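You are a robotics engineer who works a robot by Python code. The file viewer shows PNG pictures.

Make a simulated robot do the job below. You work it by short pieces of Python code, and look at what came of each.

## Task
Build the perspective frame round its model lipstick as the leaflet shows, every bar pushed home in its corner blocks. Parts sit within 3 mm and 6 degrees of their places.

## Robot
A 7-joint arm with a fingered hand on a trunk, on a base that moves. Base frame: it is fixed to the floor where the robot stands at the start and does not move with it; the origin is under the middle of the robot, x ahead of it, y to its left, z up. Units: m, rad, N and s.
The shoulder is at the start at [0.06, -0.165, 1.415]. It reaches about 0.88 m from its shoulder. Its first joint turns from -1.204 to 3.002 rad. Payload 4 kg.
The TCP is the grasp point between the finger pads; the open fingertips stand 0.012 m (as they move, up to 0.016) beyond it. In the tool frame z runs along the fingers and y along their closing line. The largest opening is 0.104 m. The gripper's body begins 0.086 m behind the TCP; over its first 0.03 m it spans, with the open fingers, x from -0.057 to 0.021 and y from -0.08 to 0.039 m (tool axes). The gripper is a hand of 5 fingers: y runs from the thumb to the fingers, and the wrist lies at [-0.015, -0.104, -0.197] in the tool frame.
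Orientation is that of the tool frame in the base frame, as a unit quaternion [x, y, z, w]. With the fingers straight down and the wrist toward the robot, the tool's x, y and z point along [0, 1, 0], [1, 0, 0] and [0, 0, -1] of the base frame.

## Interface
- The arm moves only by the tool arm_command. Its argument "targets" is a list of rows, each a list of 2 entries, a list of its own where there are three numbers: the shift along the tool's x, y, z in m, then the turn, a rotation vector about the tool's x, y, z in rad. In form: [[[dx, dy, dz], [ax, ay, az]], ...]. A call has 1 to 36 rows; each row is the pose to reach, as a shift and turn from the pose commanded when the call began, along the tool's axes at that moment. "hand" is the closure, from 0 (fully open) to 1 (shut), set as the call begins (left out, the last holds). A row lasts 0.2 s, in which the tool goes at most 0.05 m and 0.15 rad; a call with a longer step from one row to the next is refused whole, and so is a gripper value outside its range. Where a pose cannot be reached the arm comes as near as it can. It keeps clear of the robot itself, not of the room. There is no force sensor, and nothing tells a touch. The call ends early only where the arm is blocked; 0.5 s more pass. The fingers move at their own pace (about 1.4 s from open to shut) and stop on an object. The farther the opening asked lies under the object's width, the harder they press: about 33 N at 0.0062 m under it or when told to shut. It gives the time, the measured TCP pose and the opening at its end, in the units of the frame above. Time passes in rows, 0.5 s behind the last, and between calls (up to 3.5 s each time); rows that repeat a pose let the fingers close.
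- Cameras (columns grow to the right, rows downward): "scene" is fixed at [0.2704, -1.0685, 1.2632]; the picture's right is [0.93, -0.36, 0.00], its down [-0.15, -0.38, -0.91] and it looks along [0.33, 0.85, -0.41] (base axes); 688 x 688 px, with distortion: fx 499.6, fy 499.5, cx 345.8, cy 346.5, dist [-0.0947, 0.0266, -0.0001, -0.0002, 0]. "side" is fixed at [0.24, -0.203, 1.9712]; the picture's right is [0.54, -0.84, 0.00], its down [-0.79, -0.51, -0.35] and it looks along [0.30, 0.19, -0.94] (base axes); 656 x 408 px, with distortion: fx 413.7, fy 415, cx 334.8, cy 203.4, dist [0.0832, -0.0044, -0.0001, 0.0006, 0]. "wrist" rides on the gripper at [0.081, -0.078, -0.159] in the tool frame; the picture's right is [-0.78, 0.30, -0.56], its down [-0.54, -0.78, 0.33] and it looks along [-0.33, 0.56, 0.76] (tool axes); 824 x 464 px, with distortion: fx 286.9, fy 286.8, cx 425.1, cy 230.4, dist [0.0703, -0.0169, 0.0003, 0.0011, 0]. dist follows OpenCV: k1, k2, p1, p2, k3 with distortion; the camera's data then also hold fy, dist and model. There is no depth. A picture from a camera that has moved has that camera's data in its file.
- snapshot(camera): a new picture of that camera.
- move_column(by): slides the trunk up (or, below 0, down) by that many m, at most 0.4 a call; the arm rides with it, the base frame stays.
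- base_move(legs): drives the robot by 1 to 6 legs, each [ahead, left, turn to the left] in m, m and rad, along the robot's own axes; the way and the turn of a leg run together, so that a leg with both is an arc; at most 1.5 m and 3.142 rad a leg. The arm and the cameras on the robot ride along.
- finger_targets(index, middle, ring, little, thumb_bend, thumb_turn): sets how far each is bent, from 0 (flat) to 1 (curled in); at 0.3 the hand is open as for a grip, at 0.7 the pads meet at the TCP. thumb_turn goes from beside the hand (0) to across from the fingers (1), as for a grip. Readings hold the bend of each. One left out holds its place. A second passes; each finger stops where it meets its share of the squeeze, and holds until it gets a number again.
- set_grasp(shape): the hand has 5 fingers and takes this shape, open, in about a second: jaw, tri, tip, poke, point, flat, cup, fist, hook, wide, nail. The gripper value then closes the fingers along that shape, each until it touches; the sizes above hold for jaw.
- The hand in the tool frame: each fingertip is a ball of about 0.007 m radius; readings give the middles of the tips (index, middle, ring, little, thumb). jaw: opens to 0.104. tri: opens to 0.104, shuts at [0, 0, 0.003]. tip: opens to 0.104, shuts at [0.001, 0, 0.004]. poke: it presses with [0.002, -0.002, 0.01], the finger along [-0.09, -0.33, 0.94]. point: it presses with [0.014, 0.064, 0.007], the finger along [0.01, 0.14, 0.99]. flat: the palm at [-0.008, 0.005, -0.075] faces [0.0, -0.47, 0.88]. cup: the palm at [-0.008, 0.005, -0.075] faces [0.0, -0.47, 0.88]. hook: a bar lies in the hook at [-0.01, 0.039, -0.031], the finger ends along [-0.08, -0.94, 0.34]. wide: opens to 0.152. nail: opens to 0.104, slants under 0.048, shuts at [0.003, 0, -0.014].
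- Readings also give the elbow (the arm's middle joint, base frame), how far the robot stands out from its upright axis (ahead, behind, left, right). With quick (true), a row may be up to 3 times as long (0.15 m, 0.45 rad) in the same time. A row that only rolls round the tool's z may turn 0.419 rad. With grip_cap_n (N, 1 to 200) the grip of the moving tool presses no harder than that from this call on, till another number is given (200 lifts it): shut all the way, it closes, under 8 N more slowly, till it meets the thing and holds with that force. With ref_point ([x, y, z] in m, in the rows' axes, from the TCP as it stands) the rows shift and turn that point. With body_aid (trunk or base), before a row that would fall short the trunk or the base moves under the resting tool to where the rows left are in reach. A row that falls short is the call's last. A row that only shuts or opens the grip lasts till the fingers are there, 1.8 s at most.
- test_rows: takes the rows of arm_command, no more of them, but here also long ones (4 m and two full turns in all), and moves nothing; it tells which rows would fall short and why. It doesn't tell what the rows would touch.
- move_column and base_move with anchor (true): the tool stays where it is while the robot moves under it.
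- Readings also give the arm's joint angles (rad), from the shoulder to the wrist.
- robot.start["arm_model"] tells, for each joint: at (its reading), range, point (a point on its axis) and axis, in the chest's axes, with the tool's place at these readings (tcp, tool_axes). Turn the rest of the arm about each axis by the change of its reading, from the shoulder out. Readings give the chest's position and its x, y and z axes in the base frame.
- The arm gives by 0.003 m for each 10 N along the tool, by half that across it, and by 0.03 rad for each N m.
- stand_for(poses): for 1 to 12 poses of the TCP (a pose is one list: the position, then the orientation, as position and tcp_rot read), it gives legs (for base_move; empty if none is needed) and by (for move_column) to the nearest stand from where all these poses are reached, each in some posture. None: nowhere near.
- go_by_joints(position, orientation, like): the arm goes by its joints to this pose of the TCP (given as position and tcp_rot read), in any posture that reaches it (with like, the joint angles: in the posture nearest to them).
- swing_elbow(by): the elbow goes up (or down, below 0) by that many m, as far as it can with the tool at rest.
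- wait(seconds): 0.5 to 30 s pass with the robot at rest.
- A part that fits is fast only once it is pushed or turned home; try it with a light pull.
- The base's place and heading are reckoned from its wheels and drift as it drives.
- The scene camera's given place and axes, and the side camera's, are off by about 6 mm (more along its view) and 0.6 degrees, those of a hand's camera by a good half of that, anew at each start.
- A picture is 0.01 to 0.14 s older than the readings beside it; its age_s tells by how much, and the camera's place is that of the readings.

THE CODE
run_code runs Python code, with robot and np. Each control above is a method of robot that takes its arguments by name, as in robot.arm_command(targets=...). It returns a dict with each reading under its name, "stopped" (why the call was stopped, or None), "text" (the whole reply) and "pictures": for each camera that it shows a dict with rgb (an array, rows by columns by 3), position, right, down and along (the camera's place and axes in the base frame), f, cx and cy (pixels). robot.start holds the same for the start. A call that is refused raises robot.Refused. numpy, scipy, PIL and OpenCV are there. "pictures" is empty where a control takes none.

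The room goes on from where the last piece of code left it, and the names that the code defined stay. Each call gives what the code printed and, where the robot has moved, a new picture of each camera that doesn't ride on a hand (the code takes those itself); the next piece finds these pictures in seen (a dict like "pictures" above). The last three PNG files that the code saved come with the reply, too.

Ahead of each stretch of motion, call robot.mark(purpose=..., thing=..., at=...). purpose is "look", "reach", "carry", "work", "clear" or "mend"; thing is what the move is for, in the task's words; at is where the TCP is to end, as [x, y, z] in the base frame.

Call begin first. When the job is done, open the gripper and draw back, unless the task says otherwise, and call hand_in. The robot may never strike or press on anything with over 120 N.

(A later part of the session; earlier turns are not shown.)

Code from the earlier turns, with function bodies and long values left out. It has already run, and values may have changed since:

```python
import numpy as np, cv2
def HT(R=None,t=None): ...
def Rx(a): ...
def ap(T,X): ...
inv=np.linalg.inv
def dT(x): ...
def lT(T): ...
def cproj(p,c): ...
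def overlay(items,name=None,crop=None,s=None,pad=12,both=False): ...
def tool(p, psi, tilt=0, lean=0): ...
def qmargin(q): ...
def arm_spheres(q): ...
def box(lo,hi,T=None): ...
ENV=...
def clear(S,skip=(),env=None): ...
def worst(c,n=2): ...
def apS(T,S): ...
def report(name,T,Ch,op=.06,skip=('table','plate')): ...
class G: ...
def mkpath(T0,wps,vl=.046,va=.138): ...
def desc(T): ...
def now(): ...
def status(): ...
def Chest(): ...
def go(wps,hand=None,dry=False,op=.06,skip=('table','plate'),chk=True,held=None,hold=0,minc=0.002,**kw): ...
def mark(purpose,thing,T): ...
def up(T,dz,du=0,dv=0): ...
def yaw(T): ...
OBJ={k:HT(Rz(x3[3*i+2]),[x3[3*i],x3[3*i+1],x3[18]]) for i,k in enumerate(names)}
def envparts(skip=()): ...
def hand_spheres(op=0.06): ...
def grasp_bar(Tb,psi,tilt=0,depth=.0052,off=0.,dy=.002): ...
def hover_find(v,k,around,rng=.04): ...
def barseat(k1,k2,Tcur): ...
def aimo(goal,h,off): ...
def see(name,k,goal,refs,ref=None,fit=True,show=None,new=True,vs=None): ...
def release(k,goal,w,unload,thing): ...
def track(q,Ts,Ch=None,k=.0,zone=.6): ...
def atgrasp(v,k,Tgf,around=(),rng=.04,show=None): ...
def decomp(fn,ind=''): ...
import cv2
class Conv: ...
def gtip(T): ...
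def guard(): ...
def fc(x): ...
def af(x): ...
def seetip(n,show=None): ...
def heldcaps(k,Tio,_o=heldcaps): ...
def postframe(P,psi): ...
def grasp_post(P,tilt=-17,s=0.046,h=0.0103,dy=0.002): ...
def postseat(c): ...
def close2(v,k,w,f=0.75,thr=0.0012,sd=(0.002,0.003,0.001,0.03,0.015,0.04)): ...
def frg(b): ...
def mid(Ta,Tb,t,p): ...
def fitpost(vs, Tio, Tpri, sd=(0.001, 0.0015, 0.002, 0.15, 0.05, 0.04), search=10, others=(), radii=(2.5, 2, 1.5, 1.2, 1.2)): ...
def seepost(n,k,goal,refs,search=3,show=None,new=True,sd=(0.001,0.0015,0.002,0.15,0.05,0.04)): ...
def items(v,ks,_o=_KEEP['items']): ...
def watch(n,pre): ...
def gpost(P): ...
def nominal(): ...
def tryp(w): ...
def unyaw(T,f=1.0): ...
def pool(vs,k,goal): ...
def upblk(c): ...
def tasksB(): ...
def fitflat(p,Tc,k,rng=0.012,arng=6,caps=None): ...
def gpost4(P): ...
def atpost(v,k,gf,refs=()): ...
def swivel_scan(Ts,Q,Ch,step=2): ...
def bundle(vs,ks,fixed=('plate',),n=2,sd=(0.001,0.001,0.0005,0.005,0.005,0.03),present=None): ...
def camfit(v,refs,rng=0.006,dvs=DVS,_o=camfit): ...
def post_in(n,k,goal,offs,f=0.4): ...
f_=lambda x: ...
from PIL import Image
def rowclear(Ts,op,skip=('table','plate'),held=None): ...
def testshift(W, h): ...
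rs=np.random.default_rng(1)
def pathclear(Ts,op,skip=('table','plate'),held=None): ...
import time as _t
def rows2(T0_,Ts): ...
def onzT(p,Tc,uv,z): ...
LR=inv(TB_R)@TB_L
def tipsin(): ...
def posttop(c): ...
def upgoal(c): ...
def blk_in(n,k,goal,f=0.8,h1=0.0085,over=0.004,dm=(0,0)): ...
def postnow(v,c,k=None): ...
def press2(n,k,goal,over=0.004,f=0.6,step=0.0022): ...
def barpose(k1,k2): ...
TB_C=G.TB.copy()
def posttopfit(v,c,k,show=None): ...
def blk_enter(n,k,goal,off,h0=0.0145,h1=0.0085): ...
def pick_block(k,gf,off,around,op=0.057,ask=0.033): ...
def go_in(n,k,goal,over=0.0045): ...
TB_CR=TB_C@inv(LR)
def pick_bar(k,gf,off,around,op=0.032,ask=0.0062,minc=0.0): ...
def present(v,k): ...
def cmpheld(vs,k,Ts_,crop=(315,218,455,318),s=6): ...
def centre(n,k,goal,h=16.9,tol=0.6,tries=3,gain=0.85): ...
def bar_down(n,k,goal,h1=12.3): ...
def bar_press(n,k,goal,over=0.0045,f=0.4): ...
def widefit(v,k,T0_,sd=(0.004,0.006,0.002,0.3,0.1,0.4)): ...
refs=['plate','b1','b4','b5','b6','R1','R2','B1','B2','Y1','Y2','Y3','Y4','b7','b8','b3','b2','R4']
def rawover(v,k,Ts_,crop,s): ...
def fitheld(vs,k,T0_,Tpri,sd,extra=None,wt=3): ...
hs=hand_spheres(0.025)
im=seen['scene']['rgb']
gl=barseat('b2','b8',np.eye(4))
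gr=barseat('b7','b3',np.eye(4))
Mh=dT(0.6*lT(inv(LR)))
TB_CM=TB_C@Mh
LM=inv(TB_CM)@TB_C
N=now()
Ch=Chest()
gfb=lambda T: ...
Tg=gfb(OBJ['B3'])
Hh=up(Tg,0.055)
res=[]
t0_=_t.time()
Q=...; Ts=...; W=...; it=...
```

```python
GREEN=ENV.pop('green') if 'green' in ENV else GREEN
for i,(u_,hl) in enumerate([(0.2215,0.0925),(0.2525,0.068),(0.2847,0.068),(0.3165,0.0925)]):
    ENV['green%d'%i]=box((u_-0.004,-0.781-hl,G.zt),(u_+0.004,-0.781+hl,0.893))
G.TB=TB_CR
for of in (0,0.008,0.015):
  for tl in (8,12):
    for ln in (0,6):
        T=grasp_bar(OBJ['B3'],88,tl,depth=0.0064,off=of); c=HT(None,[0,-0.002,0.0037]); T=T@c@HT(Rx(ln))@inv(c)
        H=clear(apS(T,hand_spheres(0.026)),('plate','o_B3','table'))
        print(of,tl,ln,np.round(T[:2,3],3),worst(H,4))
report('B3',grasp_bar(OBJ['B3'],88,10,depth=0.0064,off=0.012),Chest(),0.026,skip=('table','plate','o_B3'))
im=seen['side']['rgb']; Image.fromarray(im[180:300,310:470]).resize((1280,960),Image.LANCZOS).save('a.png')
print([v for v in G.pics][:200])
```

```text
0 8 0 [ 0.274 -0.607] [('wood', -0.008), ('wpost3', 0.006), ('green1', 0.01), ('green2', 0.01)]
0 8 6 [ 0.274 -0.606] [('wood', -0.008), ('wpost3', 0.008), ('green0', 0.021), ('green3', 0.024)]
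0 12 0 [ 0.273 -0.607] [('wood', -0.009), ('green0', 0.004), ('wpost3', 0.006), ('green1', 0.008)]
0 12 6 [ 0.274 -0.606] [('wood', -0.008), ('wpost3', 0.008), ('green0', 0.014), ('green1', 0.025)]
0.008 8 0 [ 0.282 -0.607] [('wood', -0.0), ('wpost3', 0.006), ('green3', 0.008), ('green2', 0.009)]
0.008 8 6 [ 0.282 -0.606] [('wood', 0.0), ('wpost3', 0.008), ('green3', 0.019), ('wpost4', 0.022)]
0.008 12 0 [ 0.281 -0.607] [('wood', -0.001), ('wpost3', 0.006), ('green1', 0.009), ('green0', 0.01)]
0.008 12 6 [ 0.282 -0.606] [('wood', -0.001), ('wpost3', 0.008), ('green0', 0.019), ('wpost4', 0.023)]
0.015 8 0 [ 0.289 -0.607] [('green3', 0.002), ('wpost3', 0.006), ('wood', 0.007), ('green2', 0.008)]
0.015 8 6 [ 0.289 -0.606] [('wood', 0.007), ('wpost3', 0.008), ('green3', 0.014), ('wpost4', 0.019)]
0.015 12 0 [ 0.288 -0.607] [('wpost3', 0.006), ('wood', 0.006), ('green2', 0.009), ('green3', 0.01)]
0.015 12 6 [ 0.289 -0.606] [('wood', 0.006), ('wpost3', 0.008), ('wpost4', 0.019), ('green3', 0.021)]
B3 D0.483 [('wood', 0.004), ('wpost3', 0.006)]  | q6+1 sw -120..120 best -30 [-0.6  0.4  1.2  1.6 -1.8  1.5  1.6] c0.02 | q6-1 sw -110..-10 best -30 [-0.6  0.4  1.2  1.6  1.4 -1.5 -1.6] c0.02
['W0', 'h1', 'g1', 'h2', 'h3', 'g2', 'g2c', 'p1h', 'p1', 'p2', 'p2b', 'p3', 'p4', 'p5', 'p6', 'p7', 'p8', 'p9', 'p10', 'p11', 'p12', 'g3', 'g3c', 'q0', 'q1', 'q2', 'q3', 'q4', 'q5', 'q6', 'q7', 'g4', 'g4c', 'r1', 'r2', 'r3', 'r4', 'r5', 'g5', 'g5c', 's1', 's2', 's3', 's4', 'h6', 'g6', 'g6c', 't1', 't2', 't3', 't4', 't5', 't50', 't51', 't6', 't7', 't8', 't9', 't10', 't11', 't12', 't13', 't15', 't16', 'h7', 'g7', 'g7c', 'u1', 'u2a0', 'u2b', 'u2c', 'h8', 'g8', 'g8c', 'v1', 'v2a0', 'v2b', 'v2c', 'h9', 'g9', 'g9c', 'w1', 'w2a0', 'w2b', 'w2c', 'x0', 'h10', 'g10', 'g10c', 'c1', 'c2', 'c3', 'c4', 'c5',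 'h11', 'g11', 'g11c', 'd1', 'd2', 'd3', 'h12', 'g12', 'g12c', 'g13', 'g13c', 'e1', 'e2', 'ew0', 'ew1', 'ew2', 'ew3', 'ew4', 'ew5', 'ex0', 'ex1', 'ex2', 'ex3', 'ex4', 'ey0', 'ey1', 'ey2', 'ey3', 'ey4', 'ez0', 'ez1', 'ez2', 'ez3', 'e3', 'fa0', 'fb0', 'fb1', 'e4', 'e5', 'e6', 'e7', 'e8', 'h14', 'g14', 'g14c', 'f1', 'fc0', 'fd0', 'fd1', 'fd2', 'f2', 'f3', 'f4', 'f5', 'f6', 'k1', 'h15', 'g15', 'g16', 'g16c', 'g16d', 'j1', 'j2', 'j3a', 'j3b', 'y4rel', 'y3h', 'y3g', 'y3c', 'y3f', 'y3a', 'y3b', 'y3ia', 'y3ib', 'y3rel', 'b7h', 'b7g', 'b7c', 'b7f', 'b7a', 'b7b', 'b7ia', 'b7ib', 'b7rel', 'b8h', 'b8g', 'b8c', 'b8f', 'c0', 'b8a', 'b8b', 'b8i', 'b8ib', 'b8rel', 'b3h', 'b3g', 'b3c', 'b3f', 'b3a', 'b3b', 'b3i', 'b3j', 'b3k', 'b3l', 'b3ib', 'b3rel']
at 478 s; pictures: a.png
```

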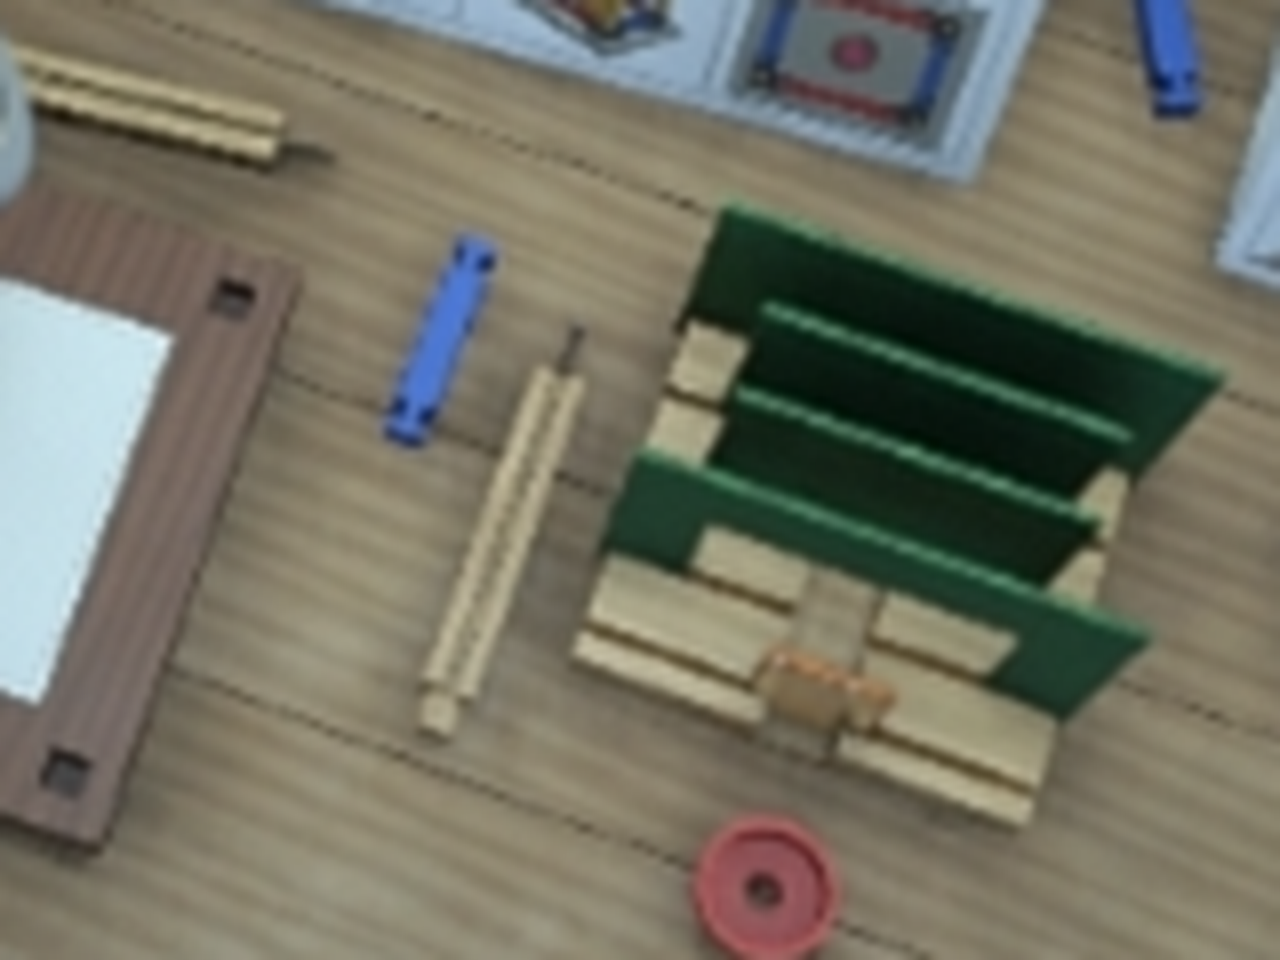

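```python
ENV['wood']=box((0.02,-0.553,G.zt),(0.283,-0.381,0.781))
def leanT(T,ln):
    c=HT(None,[0,-0.002,0.0037]); return T@c@HT(Rx(ln))@inv(c)
G.TB=TB_CM; N=now(); Ch=Chest()
gfb=lambda T: leanT(grasp_bar(T,88,9,depth=0.0056,off=0.002*np.sign(T[0,0])),4)
Tg=gfb(OBJ['B3']); print(desc(Tg)); Hh=up(Tg,0.055)
report('left',LM@gfb(gl),Ch,0.034)
res=[]; t0_=_t.time()
for it in range(250):
    b=[rs.uniform(.32,.38),rs.uniform(-.32,-.24),rs.uniform(.97,.995),rs.uniform(14,50),rs.uniform(-8,9)]
    a=[rs.uniform(.27,.33),rs.uniform(-.54,-.44),rs.uniform(.86,.92),rs.uniform(45,85),rs.uniform(-5,9)]
    W=[(up(N,0.04,0,0),0.016,0.6),(tool(b[:3],b[3],b[4]),0.08,1),(tool(a[:3],a[3],a[4]),0.08,1),(up(Tg,0.072,0.002,0.008),0.02,1),(Hh,0,0.5)]
    Ts=mkpath(N,W)
    H=pathclear(Ts[2:],0.036,('table','plate'))
    if min(H.values())<0.018: continue
    Q=track(G.q,Ts+[up(Tg,0.025),Tg],Ch)
    ca=min(min(clear(apS(Ch,arm_spheres(q))).values()) for q in Q[::2].tolist()+[Q[-1]])
    res.append((Q[:,1].max(),len(Ts),min(qmargin(q) for q in Q),b,a,W,Q[-1],ca))
    if _t.time()-t0_>30: break
res.sort(key=lambda r:r[0]+0.05*r[1]-0.5*min(r[2],0.25)); print(it,len(res))
for r in res[:6]+res[-2:]: print('%.2f'%r[0],r[1],'%.2f'%r[2],*[np.round(x,2) for x in r[3:5]],np.round(r[6],1),'%.3f'%r[7])
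W=res[0][5]; Ts=go(W,dry=True,op=0.036,skip=('table','plate','o_R3'))
Ts2=Ts+[up(Tg,0.025),Tg]; swivel_scan(Ts2,track(G.q,Ts2,Ch),Ch,1)
```

```text
[ 0.2757 -0.6064  0.7733] psi 88.9 tilt 9.0 lean 4.0
left D0.624 [('o_b2y', 0.015), ('wallL', 0.021)]  | q6+1 sw -120..120 best -30 [ 1.1  0.7 -0.4  0.8 -2.2  1.3  2.3] c0.11 | q6-1 sw -120..120 best -40 [ 1.2  0.7 -0.6  0.8  1.1 -1.3 -0.8] c0.11
249 130
0.88 15 0.19 [ 0.34 -0.3   0.98 38.53 -7.25] [ 0.29 -0.52  0.88 78.23  1.57] [-0.6  0.4  1.2  1.7  1.3 -1.6 -1.5] 0.030
0.89 15 0.19 [ 0.34 -0.27  0.98 39.   -4.33] [ 0.29 -0.52  0.9  71.17  7.25] [-0.6  0.4  1.2  1.7  1.3 -1.6 -1.5] 0.030
0.89 15 0.19 [ 0.36 -0.3   0.99 33.58 -6.36] [ 0.3  -0.53  0.89 75.27  6.19] [-0.6  0.4  1.2  1.7  1.3 -1.6 -1.5] 0.030
0.85 16 0.18 [ 0.33 -0.25  0.98 23.79 -7.16] [ 0.3  -0.45  0.9  75.91  1.31] [-0.7  0.4  1.2  1.7  1.3 -1.5 -1.5] 0.030
0.91 15 0.18 [ 0.34 -0.3   0.99 32.82  0.33] [ 0.28 -0.45  0.9  67.22 -2.63] [-0.6  0.4  1.2  1.7  1.3 -1.6 -1.5] 0.030
0.92 15 0.18 [ 0.36 -0.26  0.99 32.92  0.93] [ 0.3  -0.47  0.91 62.18  7.4 ] [-0.7  0.4  1.2  1.7  1.3 -1.5 -1.5] 0.031
0.97 18 0.15 [ 0.34 -0.3   0.98 19.34  6.25] [ 0.29 -0.54  0.91 50.87  5.25] [-0.7  0.4  1.2  1.7  1.4 -1.5 -1.5] 0.031
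1.03 18 0.12 [ 0.33 -0.29  0.98 14.7   8.66] [ 0.28 -0.44  0.87 77.24  5.99] [-0.8  0.4  1.2  1.7  1.4 -1.4 -1.5] 0.031
  rows 15 hand [('o_b7', 0.019), ('o_b7y', 0.019), ('o_Y3', 0.033)] arm [('green0', 0.082)] marg 0.19 D 0.37..0.496 q2max 0.88 q6max -1.65 qend [-0.7  0.4  1.3  1.8  1.4 -1.7 -1.4]
  test: every row is in reach
fingertips at the last pose, as now bent (base frame): [[0.617, -0.015, 0.821], [0.636, -0.014, 0.826], [0.642, -0.038, 0.892], [0.653, -0.037, 0.899], [0.631, -0.062, 0.826]]
   [ 0.4  -0.14  0.97] pred [ 0.2  -0.42  1.01] worst 0.087 holder [ 0.1  -0.3   0.96]
   [ 0.4  -0.15  0.99] pred [ 0.2  -0.42  1.02] worst 0.094 holder [ 0.11 -0.3   0.97]
   [ 0.39 -0.19  0.99] pred [ 0.2  -0.47  1.01] worst 0.077 holder [ 0.13 -0.36  0.95]
   [ 0.37 -0.23  0.99] pred [ 0.19 -0.53  1.  ] worst 0.07 holder [ 0.13 -0.41  0.93]
   [ 0.36 -0.27  0.98] pred [ 0.16 -0.57  0.98] worst 0.085 wood [ 0.12 -0.45  0.92]
   [ 0.34 -0.31  0.97] pred [ 0.13 -0.6   0.96] worst 0.073 wood [ 0.1  -0.45  0.91]
   [ 0.33 -0.35  0.96] pred [ 0.1  -0.62  0.95] worst 0.064 wood [ 0.09 -0.48  0.9 ]
   [ 0.32 -0.39  0.94] pred [ 0.07 -0.64  0.94] worst 0.059 wood [ 0.07 -0.55  0.9 ]
   [ 0.31 -0.43  0.92] pred [ 0.04 -0.65  0.94] worst 0.054 wood [ 0.05 -0.57  0.9 ]
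   [ 0.3  -0.47  0.91] pred [ 0.02 -0.67  0.94] worst 0.052 wood [ 0.03 -0.58  0.89]
   [ 0.29 -0.51  0.89] pred [-0.   -0.68  0.94] worst 0.051 wood [ 0.02 -0.59  0.89]
   [ 0.28 -0.55  0.87] pred [-0.02 -0.7   0.95] worst 0.079 wood [-0.01 -0.64  0.91]
   [ 0.28 -0.58  0.85] pred [-0.04 -0.7   0.95] worst 0.081 green0 [-0.02 -0.64  0.91]
   [ 0.28 -0.6   0.84] pred [-0.05 -0.71  0.95] worst 0.073 green0 [-0.03 -0.64  0.9 ]
   [ 0.28 -0.61  0.83] pred [-0.05 -0.7   0.95] worst 0.068 green0 [-0.03 -0.64  0.9 ]
   [ 0.28 -0.61  0.8 ] pred [-0.06 -0.7   0.94] worst 0.044 green0 [-0.02 -0.6   0.88]
   [ 0.28 -0.61  0.77] pred [-0.06 -0.69  0.93] worst 0.026 green0 [-0.03 -0.6   0.88]
at 478 s; pictures: scene, side
```

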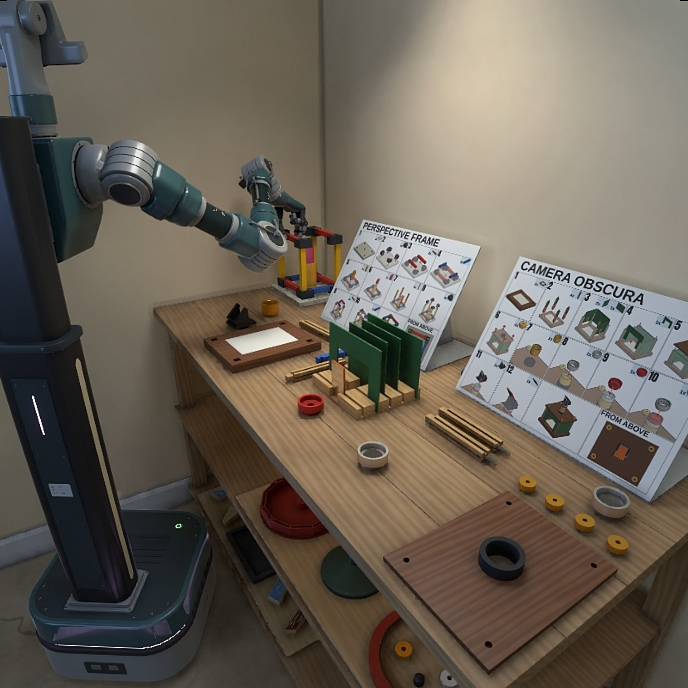

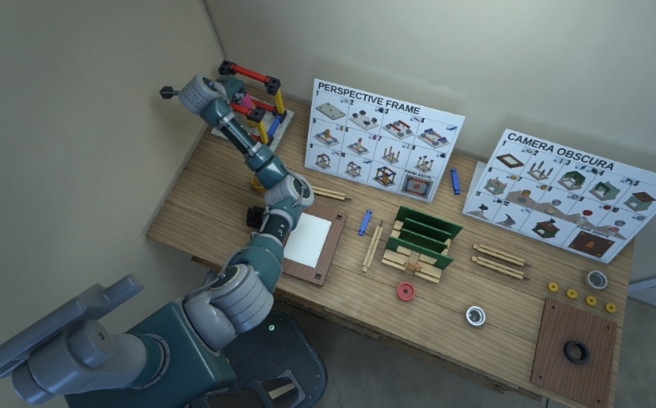

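```python
gfb=lambda T: leanT(grasp_bar(T,88,10,depth=0.0056,off=0.001*np.sign(T[0,0])),3.5)
Tg=gfb(OBJ['B3']); Hh=up(Tg,0.055)
W=[(up(N,0.045,0,0),0.016,0.6),(tool([.34,-.29,.988],38,-6),0.08,1),(tool([.29,-.52,.885],76,3),0.08,1),(up(Tg,0.072,0.002,0.008),0.02,1),(Hh,0,0.5)]
mark('reach','blue bar',Tg)
go(W,op=0.036,skip=('table','plate','o_R3'))
its=hover_find('B3h','B3',[],0.03)
overlay(its,'a.png',s=3,pad=60,both=True)
Image.fromarray(G.pics['B3h']['rgb']).save('b.png')
```

```text
rows 15 hand [('o_b7', 0.024), ('o_b7y', 0.024), ('o_b2', 0.034)] arm [('green0', 0.082)] marg 0.18 D 0.37..0.496 q2max 0.89 q6max -1.64 qend [-0.7  0.4  1.3  1.8  1.4 -1.7 -1.4]
t482.1 [ 0.2766 -0.6056  0.8273] psi 88.9 tilt 10.3 lean 3.4 | err mm [ 1.9  0.8 -1. ] deg [ 0.07 -0.26 -0.01] | w 0.0344 q [-0.66  0.41  1.31  1.8   1.36 -1.64 -1.44] elb [-0.06 -0.7   0.95] zc 1.189 
   coarse [0.0003 0.0003 0.4   ] score 0.60
   B3 moved [-0.  0.  0.] [0.   0.   0.02] inl 217 244 tool-cmd [ 1.   2.7 -2.7]
at 482 s; pictures: scene, side, a.png, b.png
```

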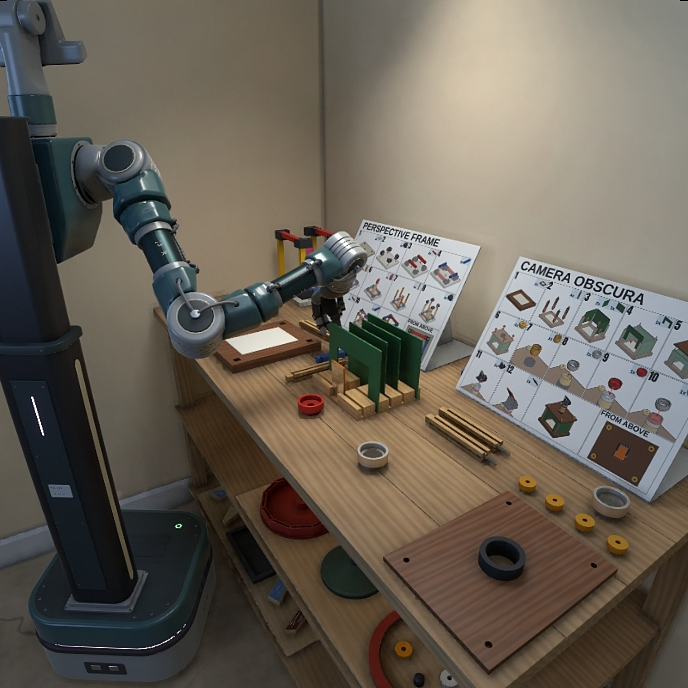

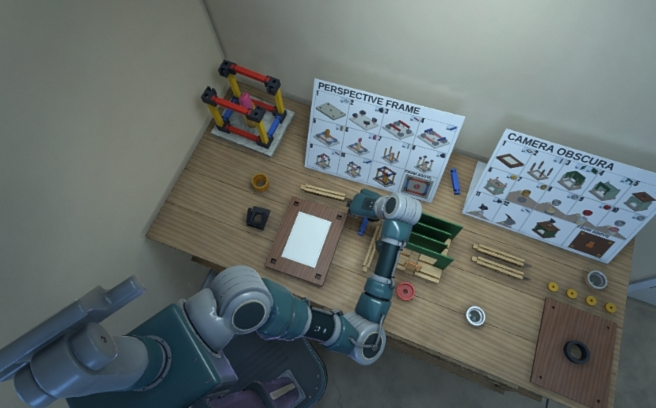

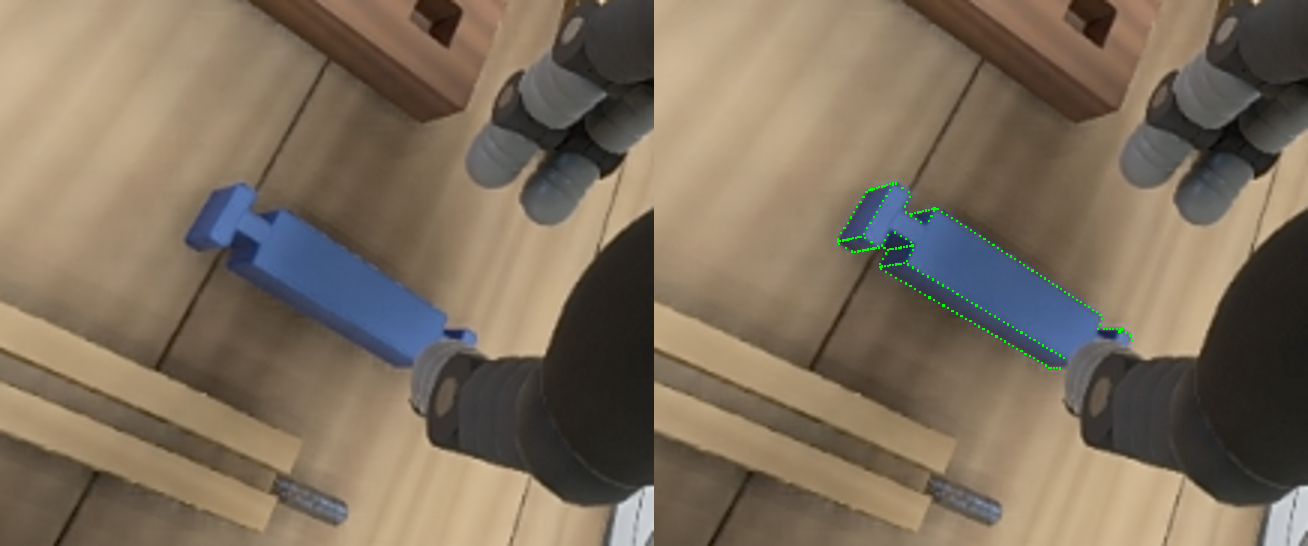

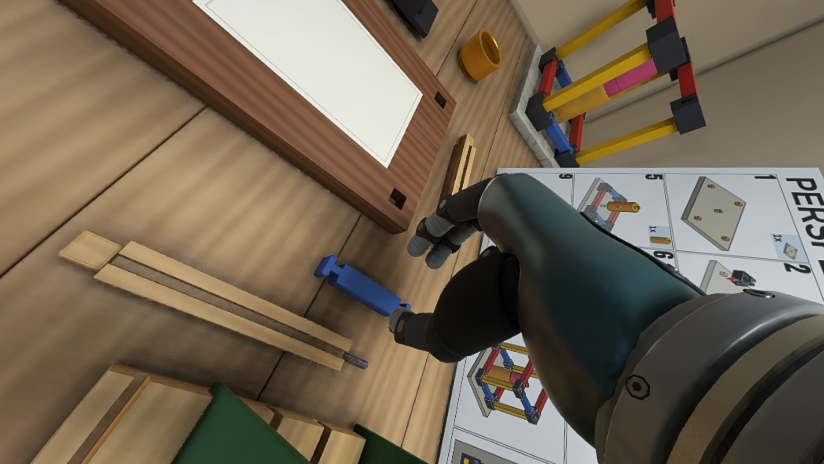

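```python
p=G.pics['B3h']; Tc=its[0]['Tc']
print('panel tops',np.round(onzT(p,Tc,[(217,381),(357,424)],0.892),4))
print('wpost3',np.round(onzT(p,Tc,[(354,341),(343,371),(132,241),(95,277)],G.zt+0.019),4))
print('wood',np.round(onzT(p,Tc,[(407,229),(456,103),(110,0)],G.zt+0.021),4),np.round(onzT(p,Tc,[(394,235),(205,106)],G.zt),4))
print('leaf foot',np.round(onzT(p,Tc,[(440,462),(456,365),(498,168)],G.zt),4))
print(np.round(OBJ['B3'][:3,3],4))
```

```text
panel tops [[ 0.188  -0.6787  0.892 ]
 [ 0.2259 -0.6787  0.892 ]]
wpost3 [[ 0.2767 -0.6459  0.7788]
 [ 0.2784 -0.6649  0.7788]
 [ 0.1467 -0.6474  0.7788]
 [ 0.147  -0.6663  0.7788]]
wood [[ 0.2782 -0.5469  0.7808]
 [ 0.2706 -0.3675  0.7808]
 [ 0.0711 -0.5522  0.7808]] [[ 0.2799 -0.5477  0.7598]
 [ 0.1207 -0.5571  0.7598]]
leaf foot [[ 0.413  -0.6971  0.7598]
 [ 0.4041 -0.6218  0.7598]
 [ 0.3878 -0.353   0.7598]]
[ 0.2742 -0.6086  0.7754]
at 482 s; pictures: none, as the robot has not moved
```

```python
print(np.round(Tc[:3,3],4))
print('feet',np.round(onzT(p,Tc,[(217,381),(357,424)],0.763),4))
def drawenv(p,Tc,keys,out,s=2):
    im=cv2.resize(p['rgb'],None,fx=s,fy=s,interpolation=cv2.INTER_CUBIC).copy()
    for k_ in keys:
        T,h=ENV[k_]
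        for ax in range(3):
            o=[i for i in range(3) if i!=ax]
            for s1 in (-1,1):
                for s2 in (-1,1):
                    X=np.zeros((60,3)); X[:,ax]=np.linspace(-1,1,60)*h[ax]; X[:,o[0]]=s1*h[o[0]]; X[:,o[1]]=s2*h[o[1]]
                    Xc=ap(inv(Tc)@T,X); m=(Xc[:,2]>0.02)&(np.hypot(Xc[:,0],Xc[:,1])<1.75*Xc[:,2])
                    if m.any():
                        for x,y in cproj(p,Xc[m]): cv2.circle(im,(int((x+.5)*s),int((y+.5)*s)),1,(255,0,255),-1)
    Image.fromarray(im).save(out)
drawenv(p,Tc,['green0','green1','green2','green3','wpost3','wood','leaf1'],'a.png')
```

```text
[ 0.1694 -0.6711  0.9735]
feet [[ 0.2175 -0.6908  0.763 ]
 [ 0.3154 -0.6906  0.763 ]]
at 482 s; pictures: a.png
```

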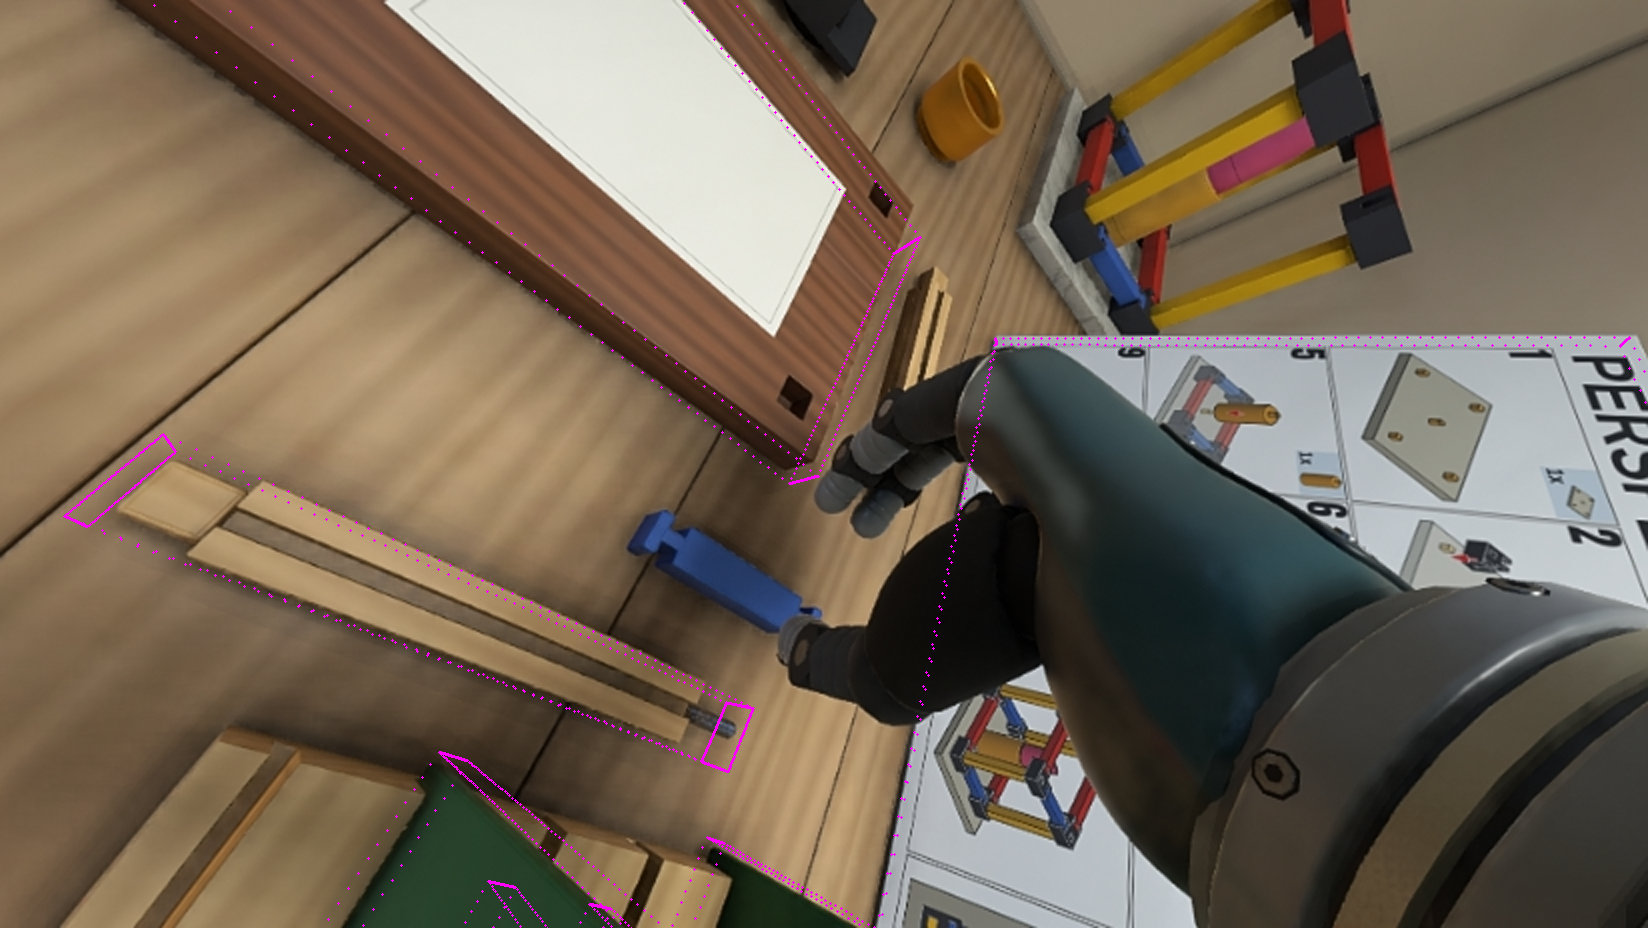

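```python
guard()
print(status())
print(decomp(pick_bar))
print(desc(gfb))
print(G.TB)
```

```text
t482.1 [ 0.2766 -0.6056  0.8273] psi 88.9 tilt 10.3 lean 3.4 | err mm [ 1.9  0.8 -1. ] deg [ 0.07 -0.26 -0.01] | w 0.0344 q [-0.66  0.41  1.31  1.8   1.36 -1.64 -1.44] elb [-0.06 -0.7   0.95] zc 1.189 
None
def pick_bar (k, gf, off, around, op=0.032, ask=0.0062, minc=0.0) : envparts(skip=('tip', 'case')); G.off0=(np.array(off)/1000); A=cm(gf(OBJ[k])); go([(up(A,0.02),0.01,0.5),(A,0,0.25)],hand=hv(op),op=op,skip=('table','plate',('o_'+k)),hold=1,minc=minc); ok=atgrasp((k+'g'),k,gf,around,0.01,show='b.png'); if ok TRUE->L298; print('check'); return False; L298:; close2((k+'c'),k,ask,thr=0.0016); note(robot.finger_targets(little=1.0)); status(); shot((k+'f')); _=inhand((k+'f'),mod(k),G.Tio,G.Tpri,sd=G.sd,rng=0.004); G.Tio=_0; it=_1; overlay(it,'a.png',s=4,pad=30,both=True); print(tipsin()); return True
None
Traceback (most recent call last):
  File "code296", line 4, in <module>
    print(desc(gfb))
          ~~~~^^^^^
TypeError: 'function' object is not subscriptable
at 482 s; pictures: none, as the robot has not moved
```

```python
print(desc(gfb(OBJ['B3'])), OBJ['B3'][:3,3], yaw(OBJ['B3']))
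for f in (atgrasp,close2,see,centre,bar_down,bar_press,release,barseat,aimo,go,hover_find): print(decomp(f)); print()
print(refs)
```

```text
[ 0.2746 -0.6064  0.7733] psi 89.0 tilt 10.0 lean 3.4 [ 0.2742 -0.6086  0.7754] -0.4364104504270788
def atgrasp (v, k, Tgf, around=(), rng=0.04, show=None) : p=shot(v); T0_=OBJ[k].copy(); _=view(p); Tt=_0; Tc=_1; D=HT(None,((G.off0*(1, 1, 0))+((now()[(:3,3)]-Tt[(:3,3)])*(1, 1, 0)))); Tc=(D@Tc); Tt=(D@Tt); if around FALSE->L394; Tc=camfit(v,list(around),rng=0.008)[0]['Tc']; Tt=(Tc@inv((MOUNT@dT(G.xh)))); L394:; it=[dict(p=p,Tc=Tc,m=mod(k),T=OBJ[k],caps=hcaps(p,Tt),mask=BODY)]; T=(coarse(it,OBJ[k][(:3,3)],rng,9,0.002,3.0)@OBJ[k]); f=<<lambda>>; _=gn(np.zeros(4),f,prior=<<lambda>>,radii=(2, 1.5, 1.2, 1.2)); x=_0; info=_1; T=f(x)[0]['T']; dz=HT(None,[0,0,-x[3]]); OBJ[k]=(dz@T); G.Tt=(dz@Tt); G.Tg=Tgf(OBJ[k]); d=lT((inv(G.Tt)@G.Tg)); append ('%d/%d'%(info['inl'],info['N'])); append 'tool-cmd'; append rel(now(),G.Tt)[0]; append 'to go (tool)'; append np.round((d[:3]*1000),1); append np.round(np.degrees(d[3:]),1); CALL_INTRINSIC_1; print(*['  moved']+rel(T0_,OBJ[k]),**); if show FALSE->L1268; overlay(f(x),show,s=3,pad=25,both=True); L1268:; if (np.linalg.norm(d[:3])<0.005) FALSE->L1382; (np.linalg.norm(d[:3])<0.005); L1382:; return (info['inl']>(0.6*info['N'])); PUSH_EXC_INFO; CHECK_EXC_MATCH; if Exception FALSE->L1446; e=?; print('  no refs'); POP_EXCEPT; e=None; DELETE_FAST; ->L394; e=None; DELETE_FAST; L1446:; !COPY; POP_EXCEPT
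   def <lambda> ('x',) : return [dict(it[0],T=((((HT(None,[x[0],x[1],x[3]])@HT(None,T[(:3,3)]))@HT(Rz(x[2])))@HT(None,-T[(:3,3)]))@T))]
   def <lambda> ('x',) : return (x/(0.003, 0.003, 3, 0.0007))
None

def close2 (v, k, w, f=0.75, thr=0.0012, sd=(0.002, 0.003, 0.001, 0.03, 0.015, 0.04)) : d=lT((inv(G.Tt)@G.Tg)); Tt=G.Tt; if (np.linalg.norm(d[:3])>thr) TRUE->L288; if (np.linalg.norm(d[3:])>0.02) FALSE->L406; L288:; d[:3]=(d[:3]*=f); run([(now()@dT(d))],quiet=True); Tt=(Tt@dT(d)); L406:; run([now()],hand=hv(w),quiet=True); shot(v); G.Tpri=(inv(Tt)@OBJ[k]); G.sd=sd; _=inhand(v,mod(k),G.Tpri,G.Tpri,sd=G.sd,rng=0.004); G.Tio=_0; it=_1; status(); return it
None

def see (name, k, goal, refs, ref=None, fit=True, show=None, new=True, vs=None) : if new FALSE->L38; ->L74; L38:; L74:; p=G.pics[name]; p['held']=heldcaps(k,G.Tio); st=camfit(name,refs); G.Tt=toolof(st); G.st=st; L240:; for in DONE (end L356); j=it; if (j!=k) TRUE->L260; ->L240; L260:; append (mod(j),(inv(G.Tt)@OBJ[j])); ->L240; L356:; DONE; ot=[]; j=j; if fit FALSE->L580; if vs TRUE->L412; vs; L412:; if new FALSE->L544; ->L546; L544:; L546:; _=None(([name]+[]),mod(k),G.Tio,G.Tpri,G.sd,sd=0.003,rng=0,quiet=True,others=ot); G.Tio=_0; it=_1; L580:; if ref NOT_NONE->L630; ->L632; L630:; L632:; R=None(None,G.ref,ref); G.off=rel((goal@R),((G.Tt@G.Tio)@R)); x=lT((G.Tio@inv(G.Tpri))); G.tc=rel((inv(p['TB'])@p['cmd']),G.Tt)[0]; append '| tool-cmd'; append G.tc; append '| inhand'; append np.round((x[:3]*1000),1); append np.round(np.degrees(x[3:]),1); append ('%d/%d'%(G.ih['inl'],G.ih['N'])); CALL_INTRINSIC_1; print(*[' ',name,'part-goal']+G.off,**); if (k[0] in 'RB') FALSE->L1332; ends(goal,k); L1332:; if show FALSE->L1756; L1360:; for in st (end L1392); s=it; append dict(s); ->L1360; L1392:; st; s=s; L1590:; for in DONE (end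 L1654); j=it; if (j!=k) TRUE->L1610; ->L1590; L1610:; append (mod(j),OBJ[j]); ->L1590; L1654:; DONE; j=j; a=([]+[dict(p=p,Tc=st[0]['Tc'],m=mod(k),T=(G.Tt@G.Tio),caps=_h0(p,G.Tt),mask=BODY,others=[])]); overlay(a,show,crop=G.crop,s=G.cs,both=True); L1756:; return st; inhand; j=shot(name); !SWAP; !SWAP; s=?; !SWAP; !SWAP; j=?
None

def centre (n, k, goal, h=16.9, tol=0.6, tries=3, gain=0.85) : L24:; for in range(tries) (end L708); i=it; e=G.off[0]; E=endsv(goal,k); if (abs(E[(:,:2)]).max()<(tol+0.1)) FALSE->L266; if (abs(e[:2]).max()<tol) FALSE->L266; if (e[2]<(h+0.9)) FALSE->L266; range(tries); return True; L266:; if (e[2]>h) FALSE->L334; ->L336; L334:; L336:; A=None(now(),((h-e[2])/1000),(0.85*1),((-gain*e[0])/1000),((-gain*e[1])/1000)); if (abs(G.off[1][2])>0.25) FALSE->L622; c=HT(None,A[(:3,3)]); A=(((c@HT(Rz((-0.85*G.off[1][2]))))@inv(c))@A); L622:; run([A,A],quiet=True); see((n+str(i)),k,goal,refs); ->L24; L708:; up; e=G.off[0]; return (abs(e[:2]).max()<(tol+0.1))
None

def bar_down (n, k, goal, h1=12.3) : tz=G.tc[2]; A=now(); dd=((G.off[0][2]-h1)/1000); L140:; for in (0.2, 0.45, 0.75, 1) (end L180); x=it; append up(A,(-dd*x)); ->L140; L180:; (0.2, 0.45, 0.75, 1); x=x; run([],quiet=True); sd=G.sd; G.sd=(0.002, 0.002, 0.001, 0.03, 0.02, 0.05); see(n,k,goal,refs,show='a.png'); status(); G.sd=sd; E=endsv(goal,k); if (E[(:,2)].max()<14.3) FALSE->L460; (E[(:,2)].max()<14.3); L460:; return ((G.tc[2]-tz)<2.0); !SWAP; !SWAP; x=?
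None

def bar_press (n, k, goal, over=0.0045, f=0.4) : A=now(); e=(G.off[0]/1000); d=(e[2]+over); m=int(np.ceil((d/0.0026))); L224:; for in np.linspace(0,1,(m+1))[1:] (end L360); x=it; append up(A,(-d*x),((-f*e[0])*min(1,(2.5*x))),((-f*e[1])*min(1,(2.5*x)))); ->L224; L360:; np.linspace(0,1,(m+1))[1:]; x=x; run([],quiet=True); sd=G.sd; G.sd=(0.002, 0.002, 0.0015, 0.04, 0.004, 0.05); see(n,k,goal,refs,show='a.png'); status(); G.sd=sd; return None; !SWAP; !SWAP; x=?
None

def release (k, goal, w, unload, thing) : OBJ[k]=goal.copy(); DONE.append(k); mark('clear',thing,up(now(),0.05)); A=up(now(),unload); run([A,A,A],hand=hv(w),quiet=True); return None
None

def barseat (k1, k2, Tcur) : B=OBJ[k2]; A=OBJ[k1]; d=(B[(:3,3)]-A[(:3,3)]); d=(d/=np.linalg.norm(d)); slot=<slot>; b=slot(B,-d); a=slot(A,d); x=(b-a); L=np.linalg.norm(x); x=(x/=L); if ((x@Tcur[(:3,0)])<0) FALSE->L292; x=-x; L292:; y=np.cross((0, 0, 1),x); y=(y/=np.linalg.norm(y)); G.span=L; return HT(np.c_[(x,y,np.cross(x,y))],((a+b)/2))
   def slot ('T', 'd') : a=max((T[(:3,0)],T[(:3,1)]),key=<<lambda>>); return (T[(:3,3)]+(a*0.021))
      def <lambda> ('x',) : return (x@d)
None

def aimo (goal, h, off) : A=aim(goal,h); Tw=(up(goal,h)@inv(G.Tio)); A[(:3,3)]=(Tw[(:3,3)]-(np.array(off)/1000)); return A
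None

def go (wps, hand=None, dry=False, op=0.06, skip=('table', 'plate'), chk=True, held=None, hold=0, minc=0.002, **kw) : L16:; for in wps (end L82); w=it; if isinstance(w,tuple) FALSE->L68; ->L76; L68:; L76:; append (w,0.03,1.0); ->L16; L82:; w; wps=wps; w=[]; Ts=mkpath(now(),wps); Ts=(Ts+=([Ts[-1]]*hold)); if chk TRUE->L180; if dry FALSE->L510; L180:; _=check(Ts,op,skip,held); c=_0; mg=_1; if (len(Ts)<=36) FALSE->L306; ->L334; L306:; L334:; tr=None(rows,targets=None(now(),Ts[:36],(Ts[1::2]+[Ts[-1]]))); if dry FALSE->L396; print('  test:',tr['text']); return Ts; L396:; G.tr=tr; if (c<minc) FALSE->L450; RAISE_VARARGS; L450:; if okrows(tr) TRUE->L510; RAISE_VARARGS; L510:; return run(*(Ts,hand),**{}|kw); RuntimeError('clearance'); w=robot.test_rows
None

def hover_find (v, k, around, rng=0.04) : p=shot(v); T0_=OBJ[k].copy(); st=camfit(v,(around+[k])); Tc=st[0]['Tc']; G.Tt=toolof(st); G.off0=(rel(now(),G.Tt)[0]/1000); L270:; for in st (end L304); s=it; if (s['k']==k) TRUE->L296; ->L270; L296:; append s; ->L270; L304:; st; s=s; it=[]; T=(coarse(it,OBJ[k][(:3,3)],rng,9,0.002,3.0)@OBJ[k]); print('  ',G.cotxt.strip()); f=<<lambda>>; _=gn(np.zeros(3),f,prior=<<lambda>>,radii=(2, 1.5, 1.2, 1.2)); x=_0; info=_1; OBJ[k]=f(x)[0]['T']; append 'inl'; append info['inl']; append info['N']; append 'tool-cmd'; append np.round((G.off0*1000),1); CALL_INTRINSIC_1; print(*['  ',k,'moved']+rel(T0_,OBJ[k]),**); return f(x); !SWAP; !SWAP; s=?
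   def <lambda> ('x',) : return [dict(it[0],T=((((HT(None,[x[0],x[1],0])@HT(None,T[(:3,3)]))@HT(Rz(x[2])))@HT(None,-T[(:3,3)]))@T))]
   def <lambda> ('x',) : return (x/(0.003, 0.003, 3))
None

['plate', 'b1', 'b4', 'b5', 'b6', 'R1', 'R2', 'B1', 'B2', 'Y1', 'Y2', 'Y3', 'Y4', 'b7', 'b8', 'b3', 'b2', 'R4']
at 482 s; pictures: none, as the robot has not moved
```

```python
if 'R3' not in refs: refs=refs+['R3']
mark('reach','blue bar',gfb(OBJ['B3']))
ok=pick_bar('B3',gfb,[0.5,2.3,-2.8],[],op=0.026)
print(ok)
```

```text
rows 5 hand [('wpost3', 0.007), ('wood', 0.013), ('green0', 0.015)] arm [('green1', 0.032)] marg 0.38 D 0.45..0.462 q2max 0.40 q6max -1.56 qend [-0.6  0.4  1.2  1.7  1.3 -1.6 -1.5]
t483.7 [ 0.2757 -0.6083  0.7738] psi 88.9 tilt 10.3 lean 3.4 | err mm [ 1.5  0.4 -2.3] deg [ 0.07 -0.26 -0.03] | w 0.0256 q [-0.63  0.37  1.24  1.71  1.31 -1.56 -1.54] elb [-0.07 -0.69  0.94] zc 1.189 
  moved [-0.38 -0.33  0.  ] [0.   0.   0.26] 163/186 tool-cmd [ 0.5   2.3  -2.29] to go (tool) [ 0.5 -0.3  0.5] [ 0.1  0.2 -0.3]
  inhand ['B3c'] d mm [-0.6  1.9 -0.1] deg [ 3.  -0.8  1.8] sd [0.18 0.38 0.69] [0.54 0.42 0.34] 160 138 0.149
t485.0 [ 0.2756 -0.6084  0.774 ] psi 88.9 tilt 10.3 lean 3.4 | err mm [ 1.5  0.3 -2.1] deg [ 0.07 -0.26 -0.03] | w 0.0102 q [-0.63  0.37  1.24  1.71  1.31 -1.56 -1.54] elb [-0.06 -0.69  0.94] zc 1.189 
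t486.4 [ 0.2756 -0.6084  0.7739] psi 89.0 tilt 10.3 lean 3.4 | err mm [ 1.5  0.3 -2.2] deg [ 0.06 -0.25  0.08] | w 0.0101 q [-0.63  0.37  1.24  1.71  1.31 -1.56 -1.54] elb [-0.06 -0.69  0.94] zc 1.189 
  inhand ['B3f'] d mm [-1.   4.8 -0.4] deg [0.1 0.3 8.2] sd [0.25 0.59 0.85] [1.02 0.64 0.71] 82 46 0.345
[[-2.2, 8.4, -6.8], [8.9, 7.8, -2.8], [-0.7, -15.0, -2.9]]
True
at 486 s; pictures: scene, side, b.png, a.png
```

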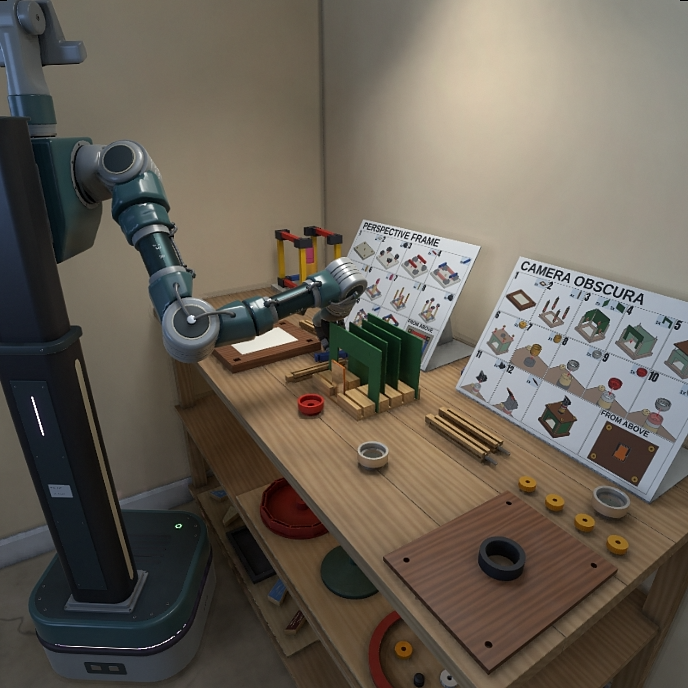

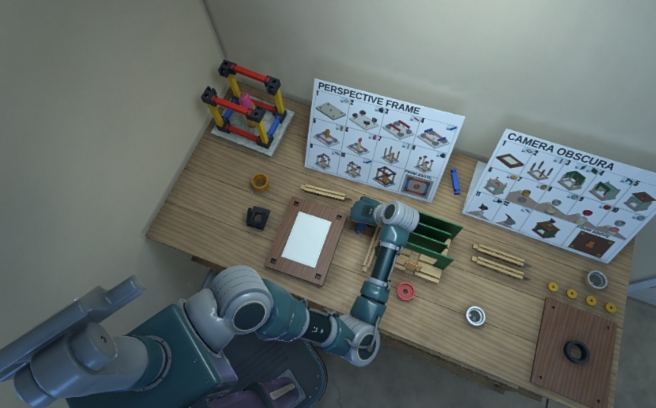

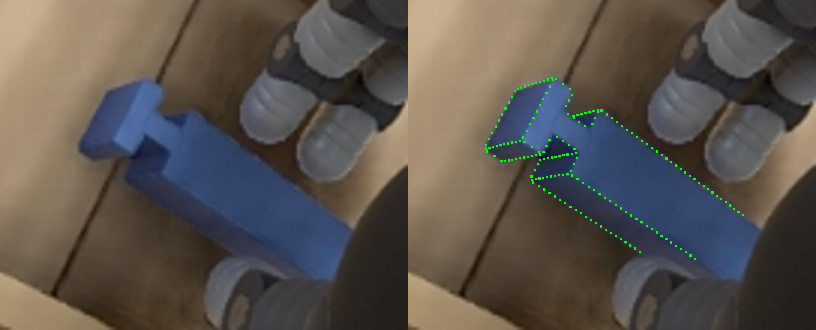

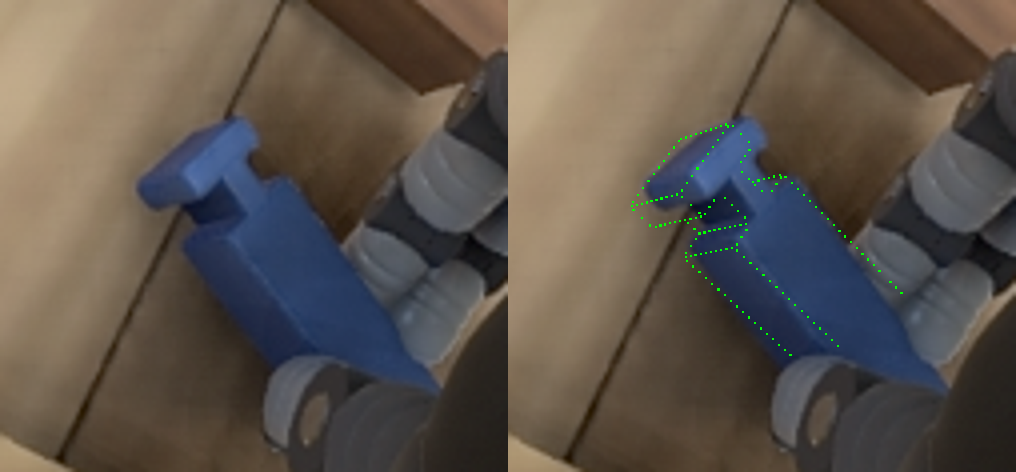

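```python
print(decomp(widefit))
r=widefit('B3f','B3',G.Tpri)
print(type(r))
```

```text
def widefit (v, k, T0_, sd=(0.004, 0.006, 0.002, 0.3, 0.1, 0.4)) : best=None; L10:; for in (-24, -16, -8, 0, 8, 16, 24) (end L416); yz=it; L20:; for in (-15, 0, 15) (end L408); rx=it; Tin=((((dT([0,0,0,0,0,np.radians(yz)])@T0_)@dT((0, 0, -0.0078, 0, 0, 0)))@dT([0,0,0,np.radians(rx),0,0]))@dT((0, 0, 0.0078, 0, 0, 0))); _=inhand(v,mod(k),Tin,T0_,sd=sd,rng=0.004,quiet=True); T=_0; it=_1; s=G.ih['inl']; if best NONE->L348; if (s>best[0]) TRUE->L348; ->L20; L348:; best=(s,T,it,dict(G.ih)); ->L20; L408:; (-15, 0, 15); ->L10; L416:; (-24, -16, -8, 0, 8, 16, 24); x=lT((best[1]@inv(T0_))); print(v,best[0],best[3]['N'],np.round((x[:3]*1000),1),np.round(np.degrees(x[3:]),1)); return (best[1],best[2]); PUSH_EXC_INFO; CHECK_EXC_MATCH; if Exception FALSE->L716; e=?; POP_EXCEPT; e=None; DELETE_FAST; ->L20; e=None; DELETE_FAST; L716:; !COPY; POP_EXCEPT
None
B3f 134 174 [-0.9  0.5 -1. ] [ 1.1 -0.4 19. ]
<class 'tuple'>
at 486 s; pictures: none, as the robot has not moved
```

```python
G.Tio,it=r
overlay(it,'a.png',s=4,pad=40,both=True)
print(tipsin())
print(G.ih)
from PIL import Image
Image.fromarray(G.pics['B3f']['rgb']).resize((1648,928)).save('b.png')
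print(decomp(tipsin))
```

```text
[[-4.4, 11.6, -7.8], [6.7, 13.2, -4.0], [1.4, -11.0, -3.6]]
{'n': 149, 'N': 174, 'inl': 134, 'med': 0.132, 'sd': array([0.0002, 0.0005, 0.0009, 0.011 , 0.0083, 0.0069])}
def tipsin () : return np.round((ap(inv(G.Tio),np.array(G.r['fingertips'])[(0, 1, 4)])*1000),1).tolist()
None
at 486 s; pictures: a.png, b.png
```

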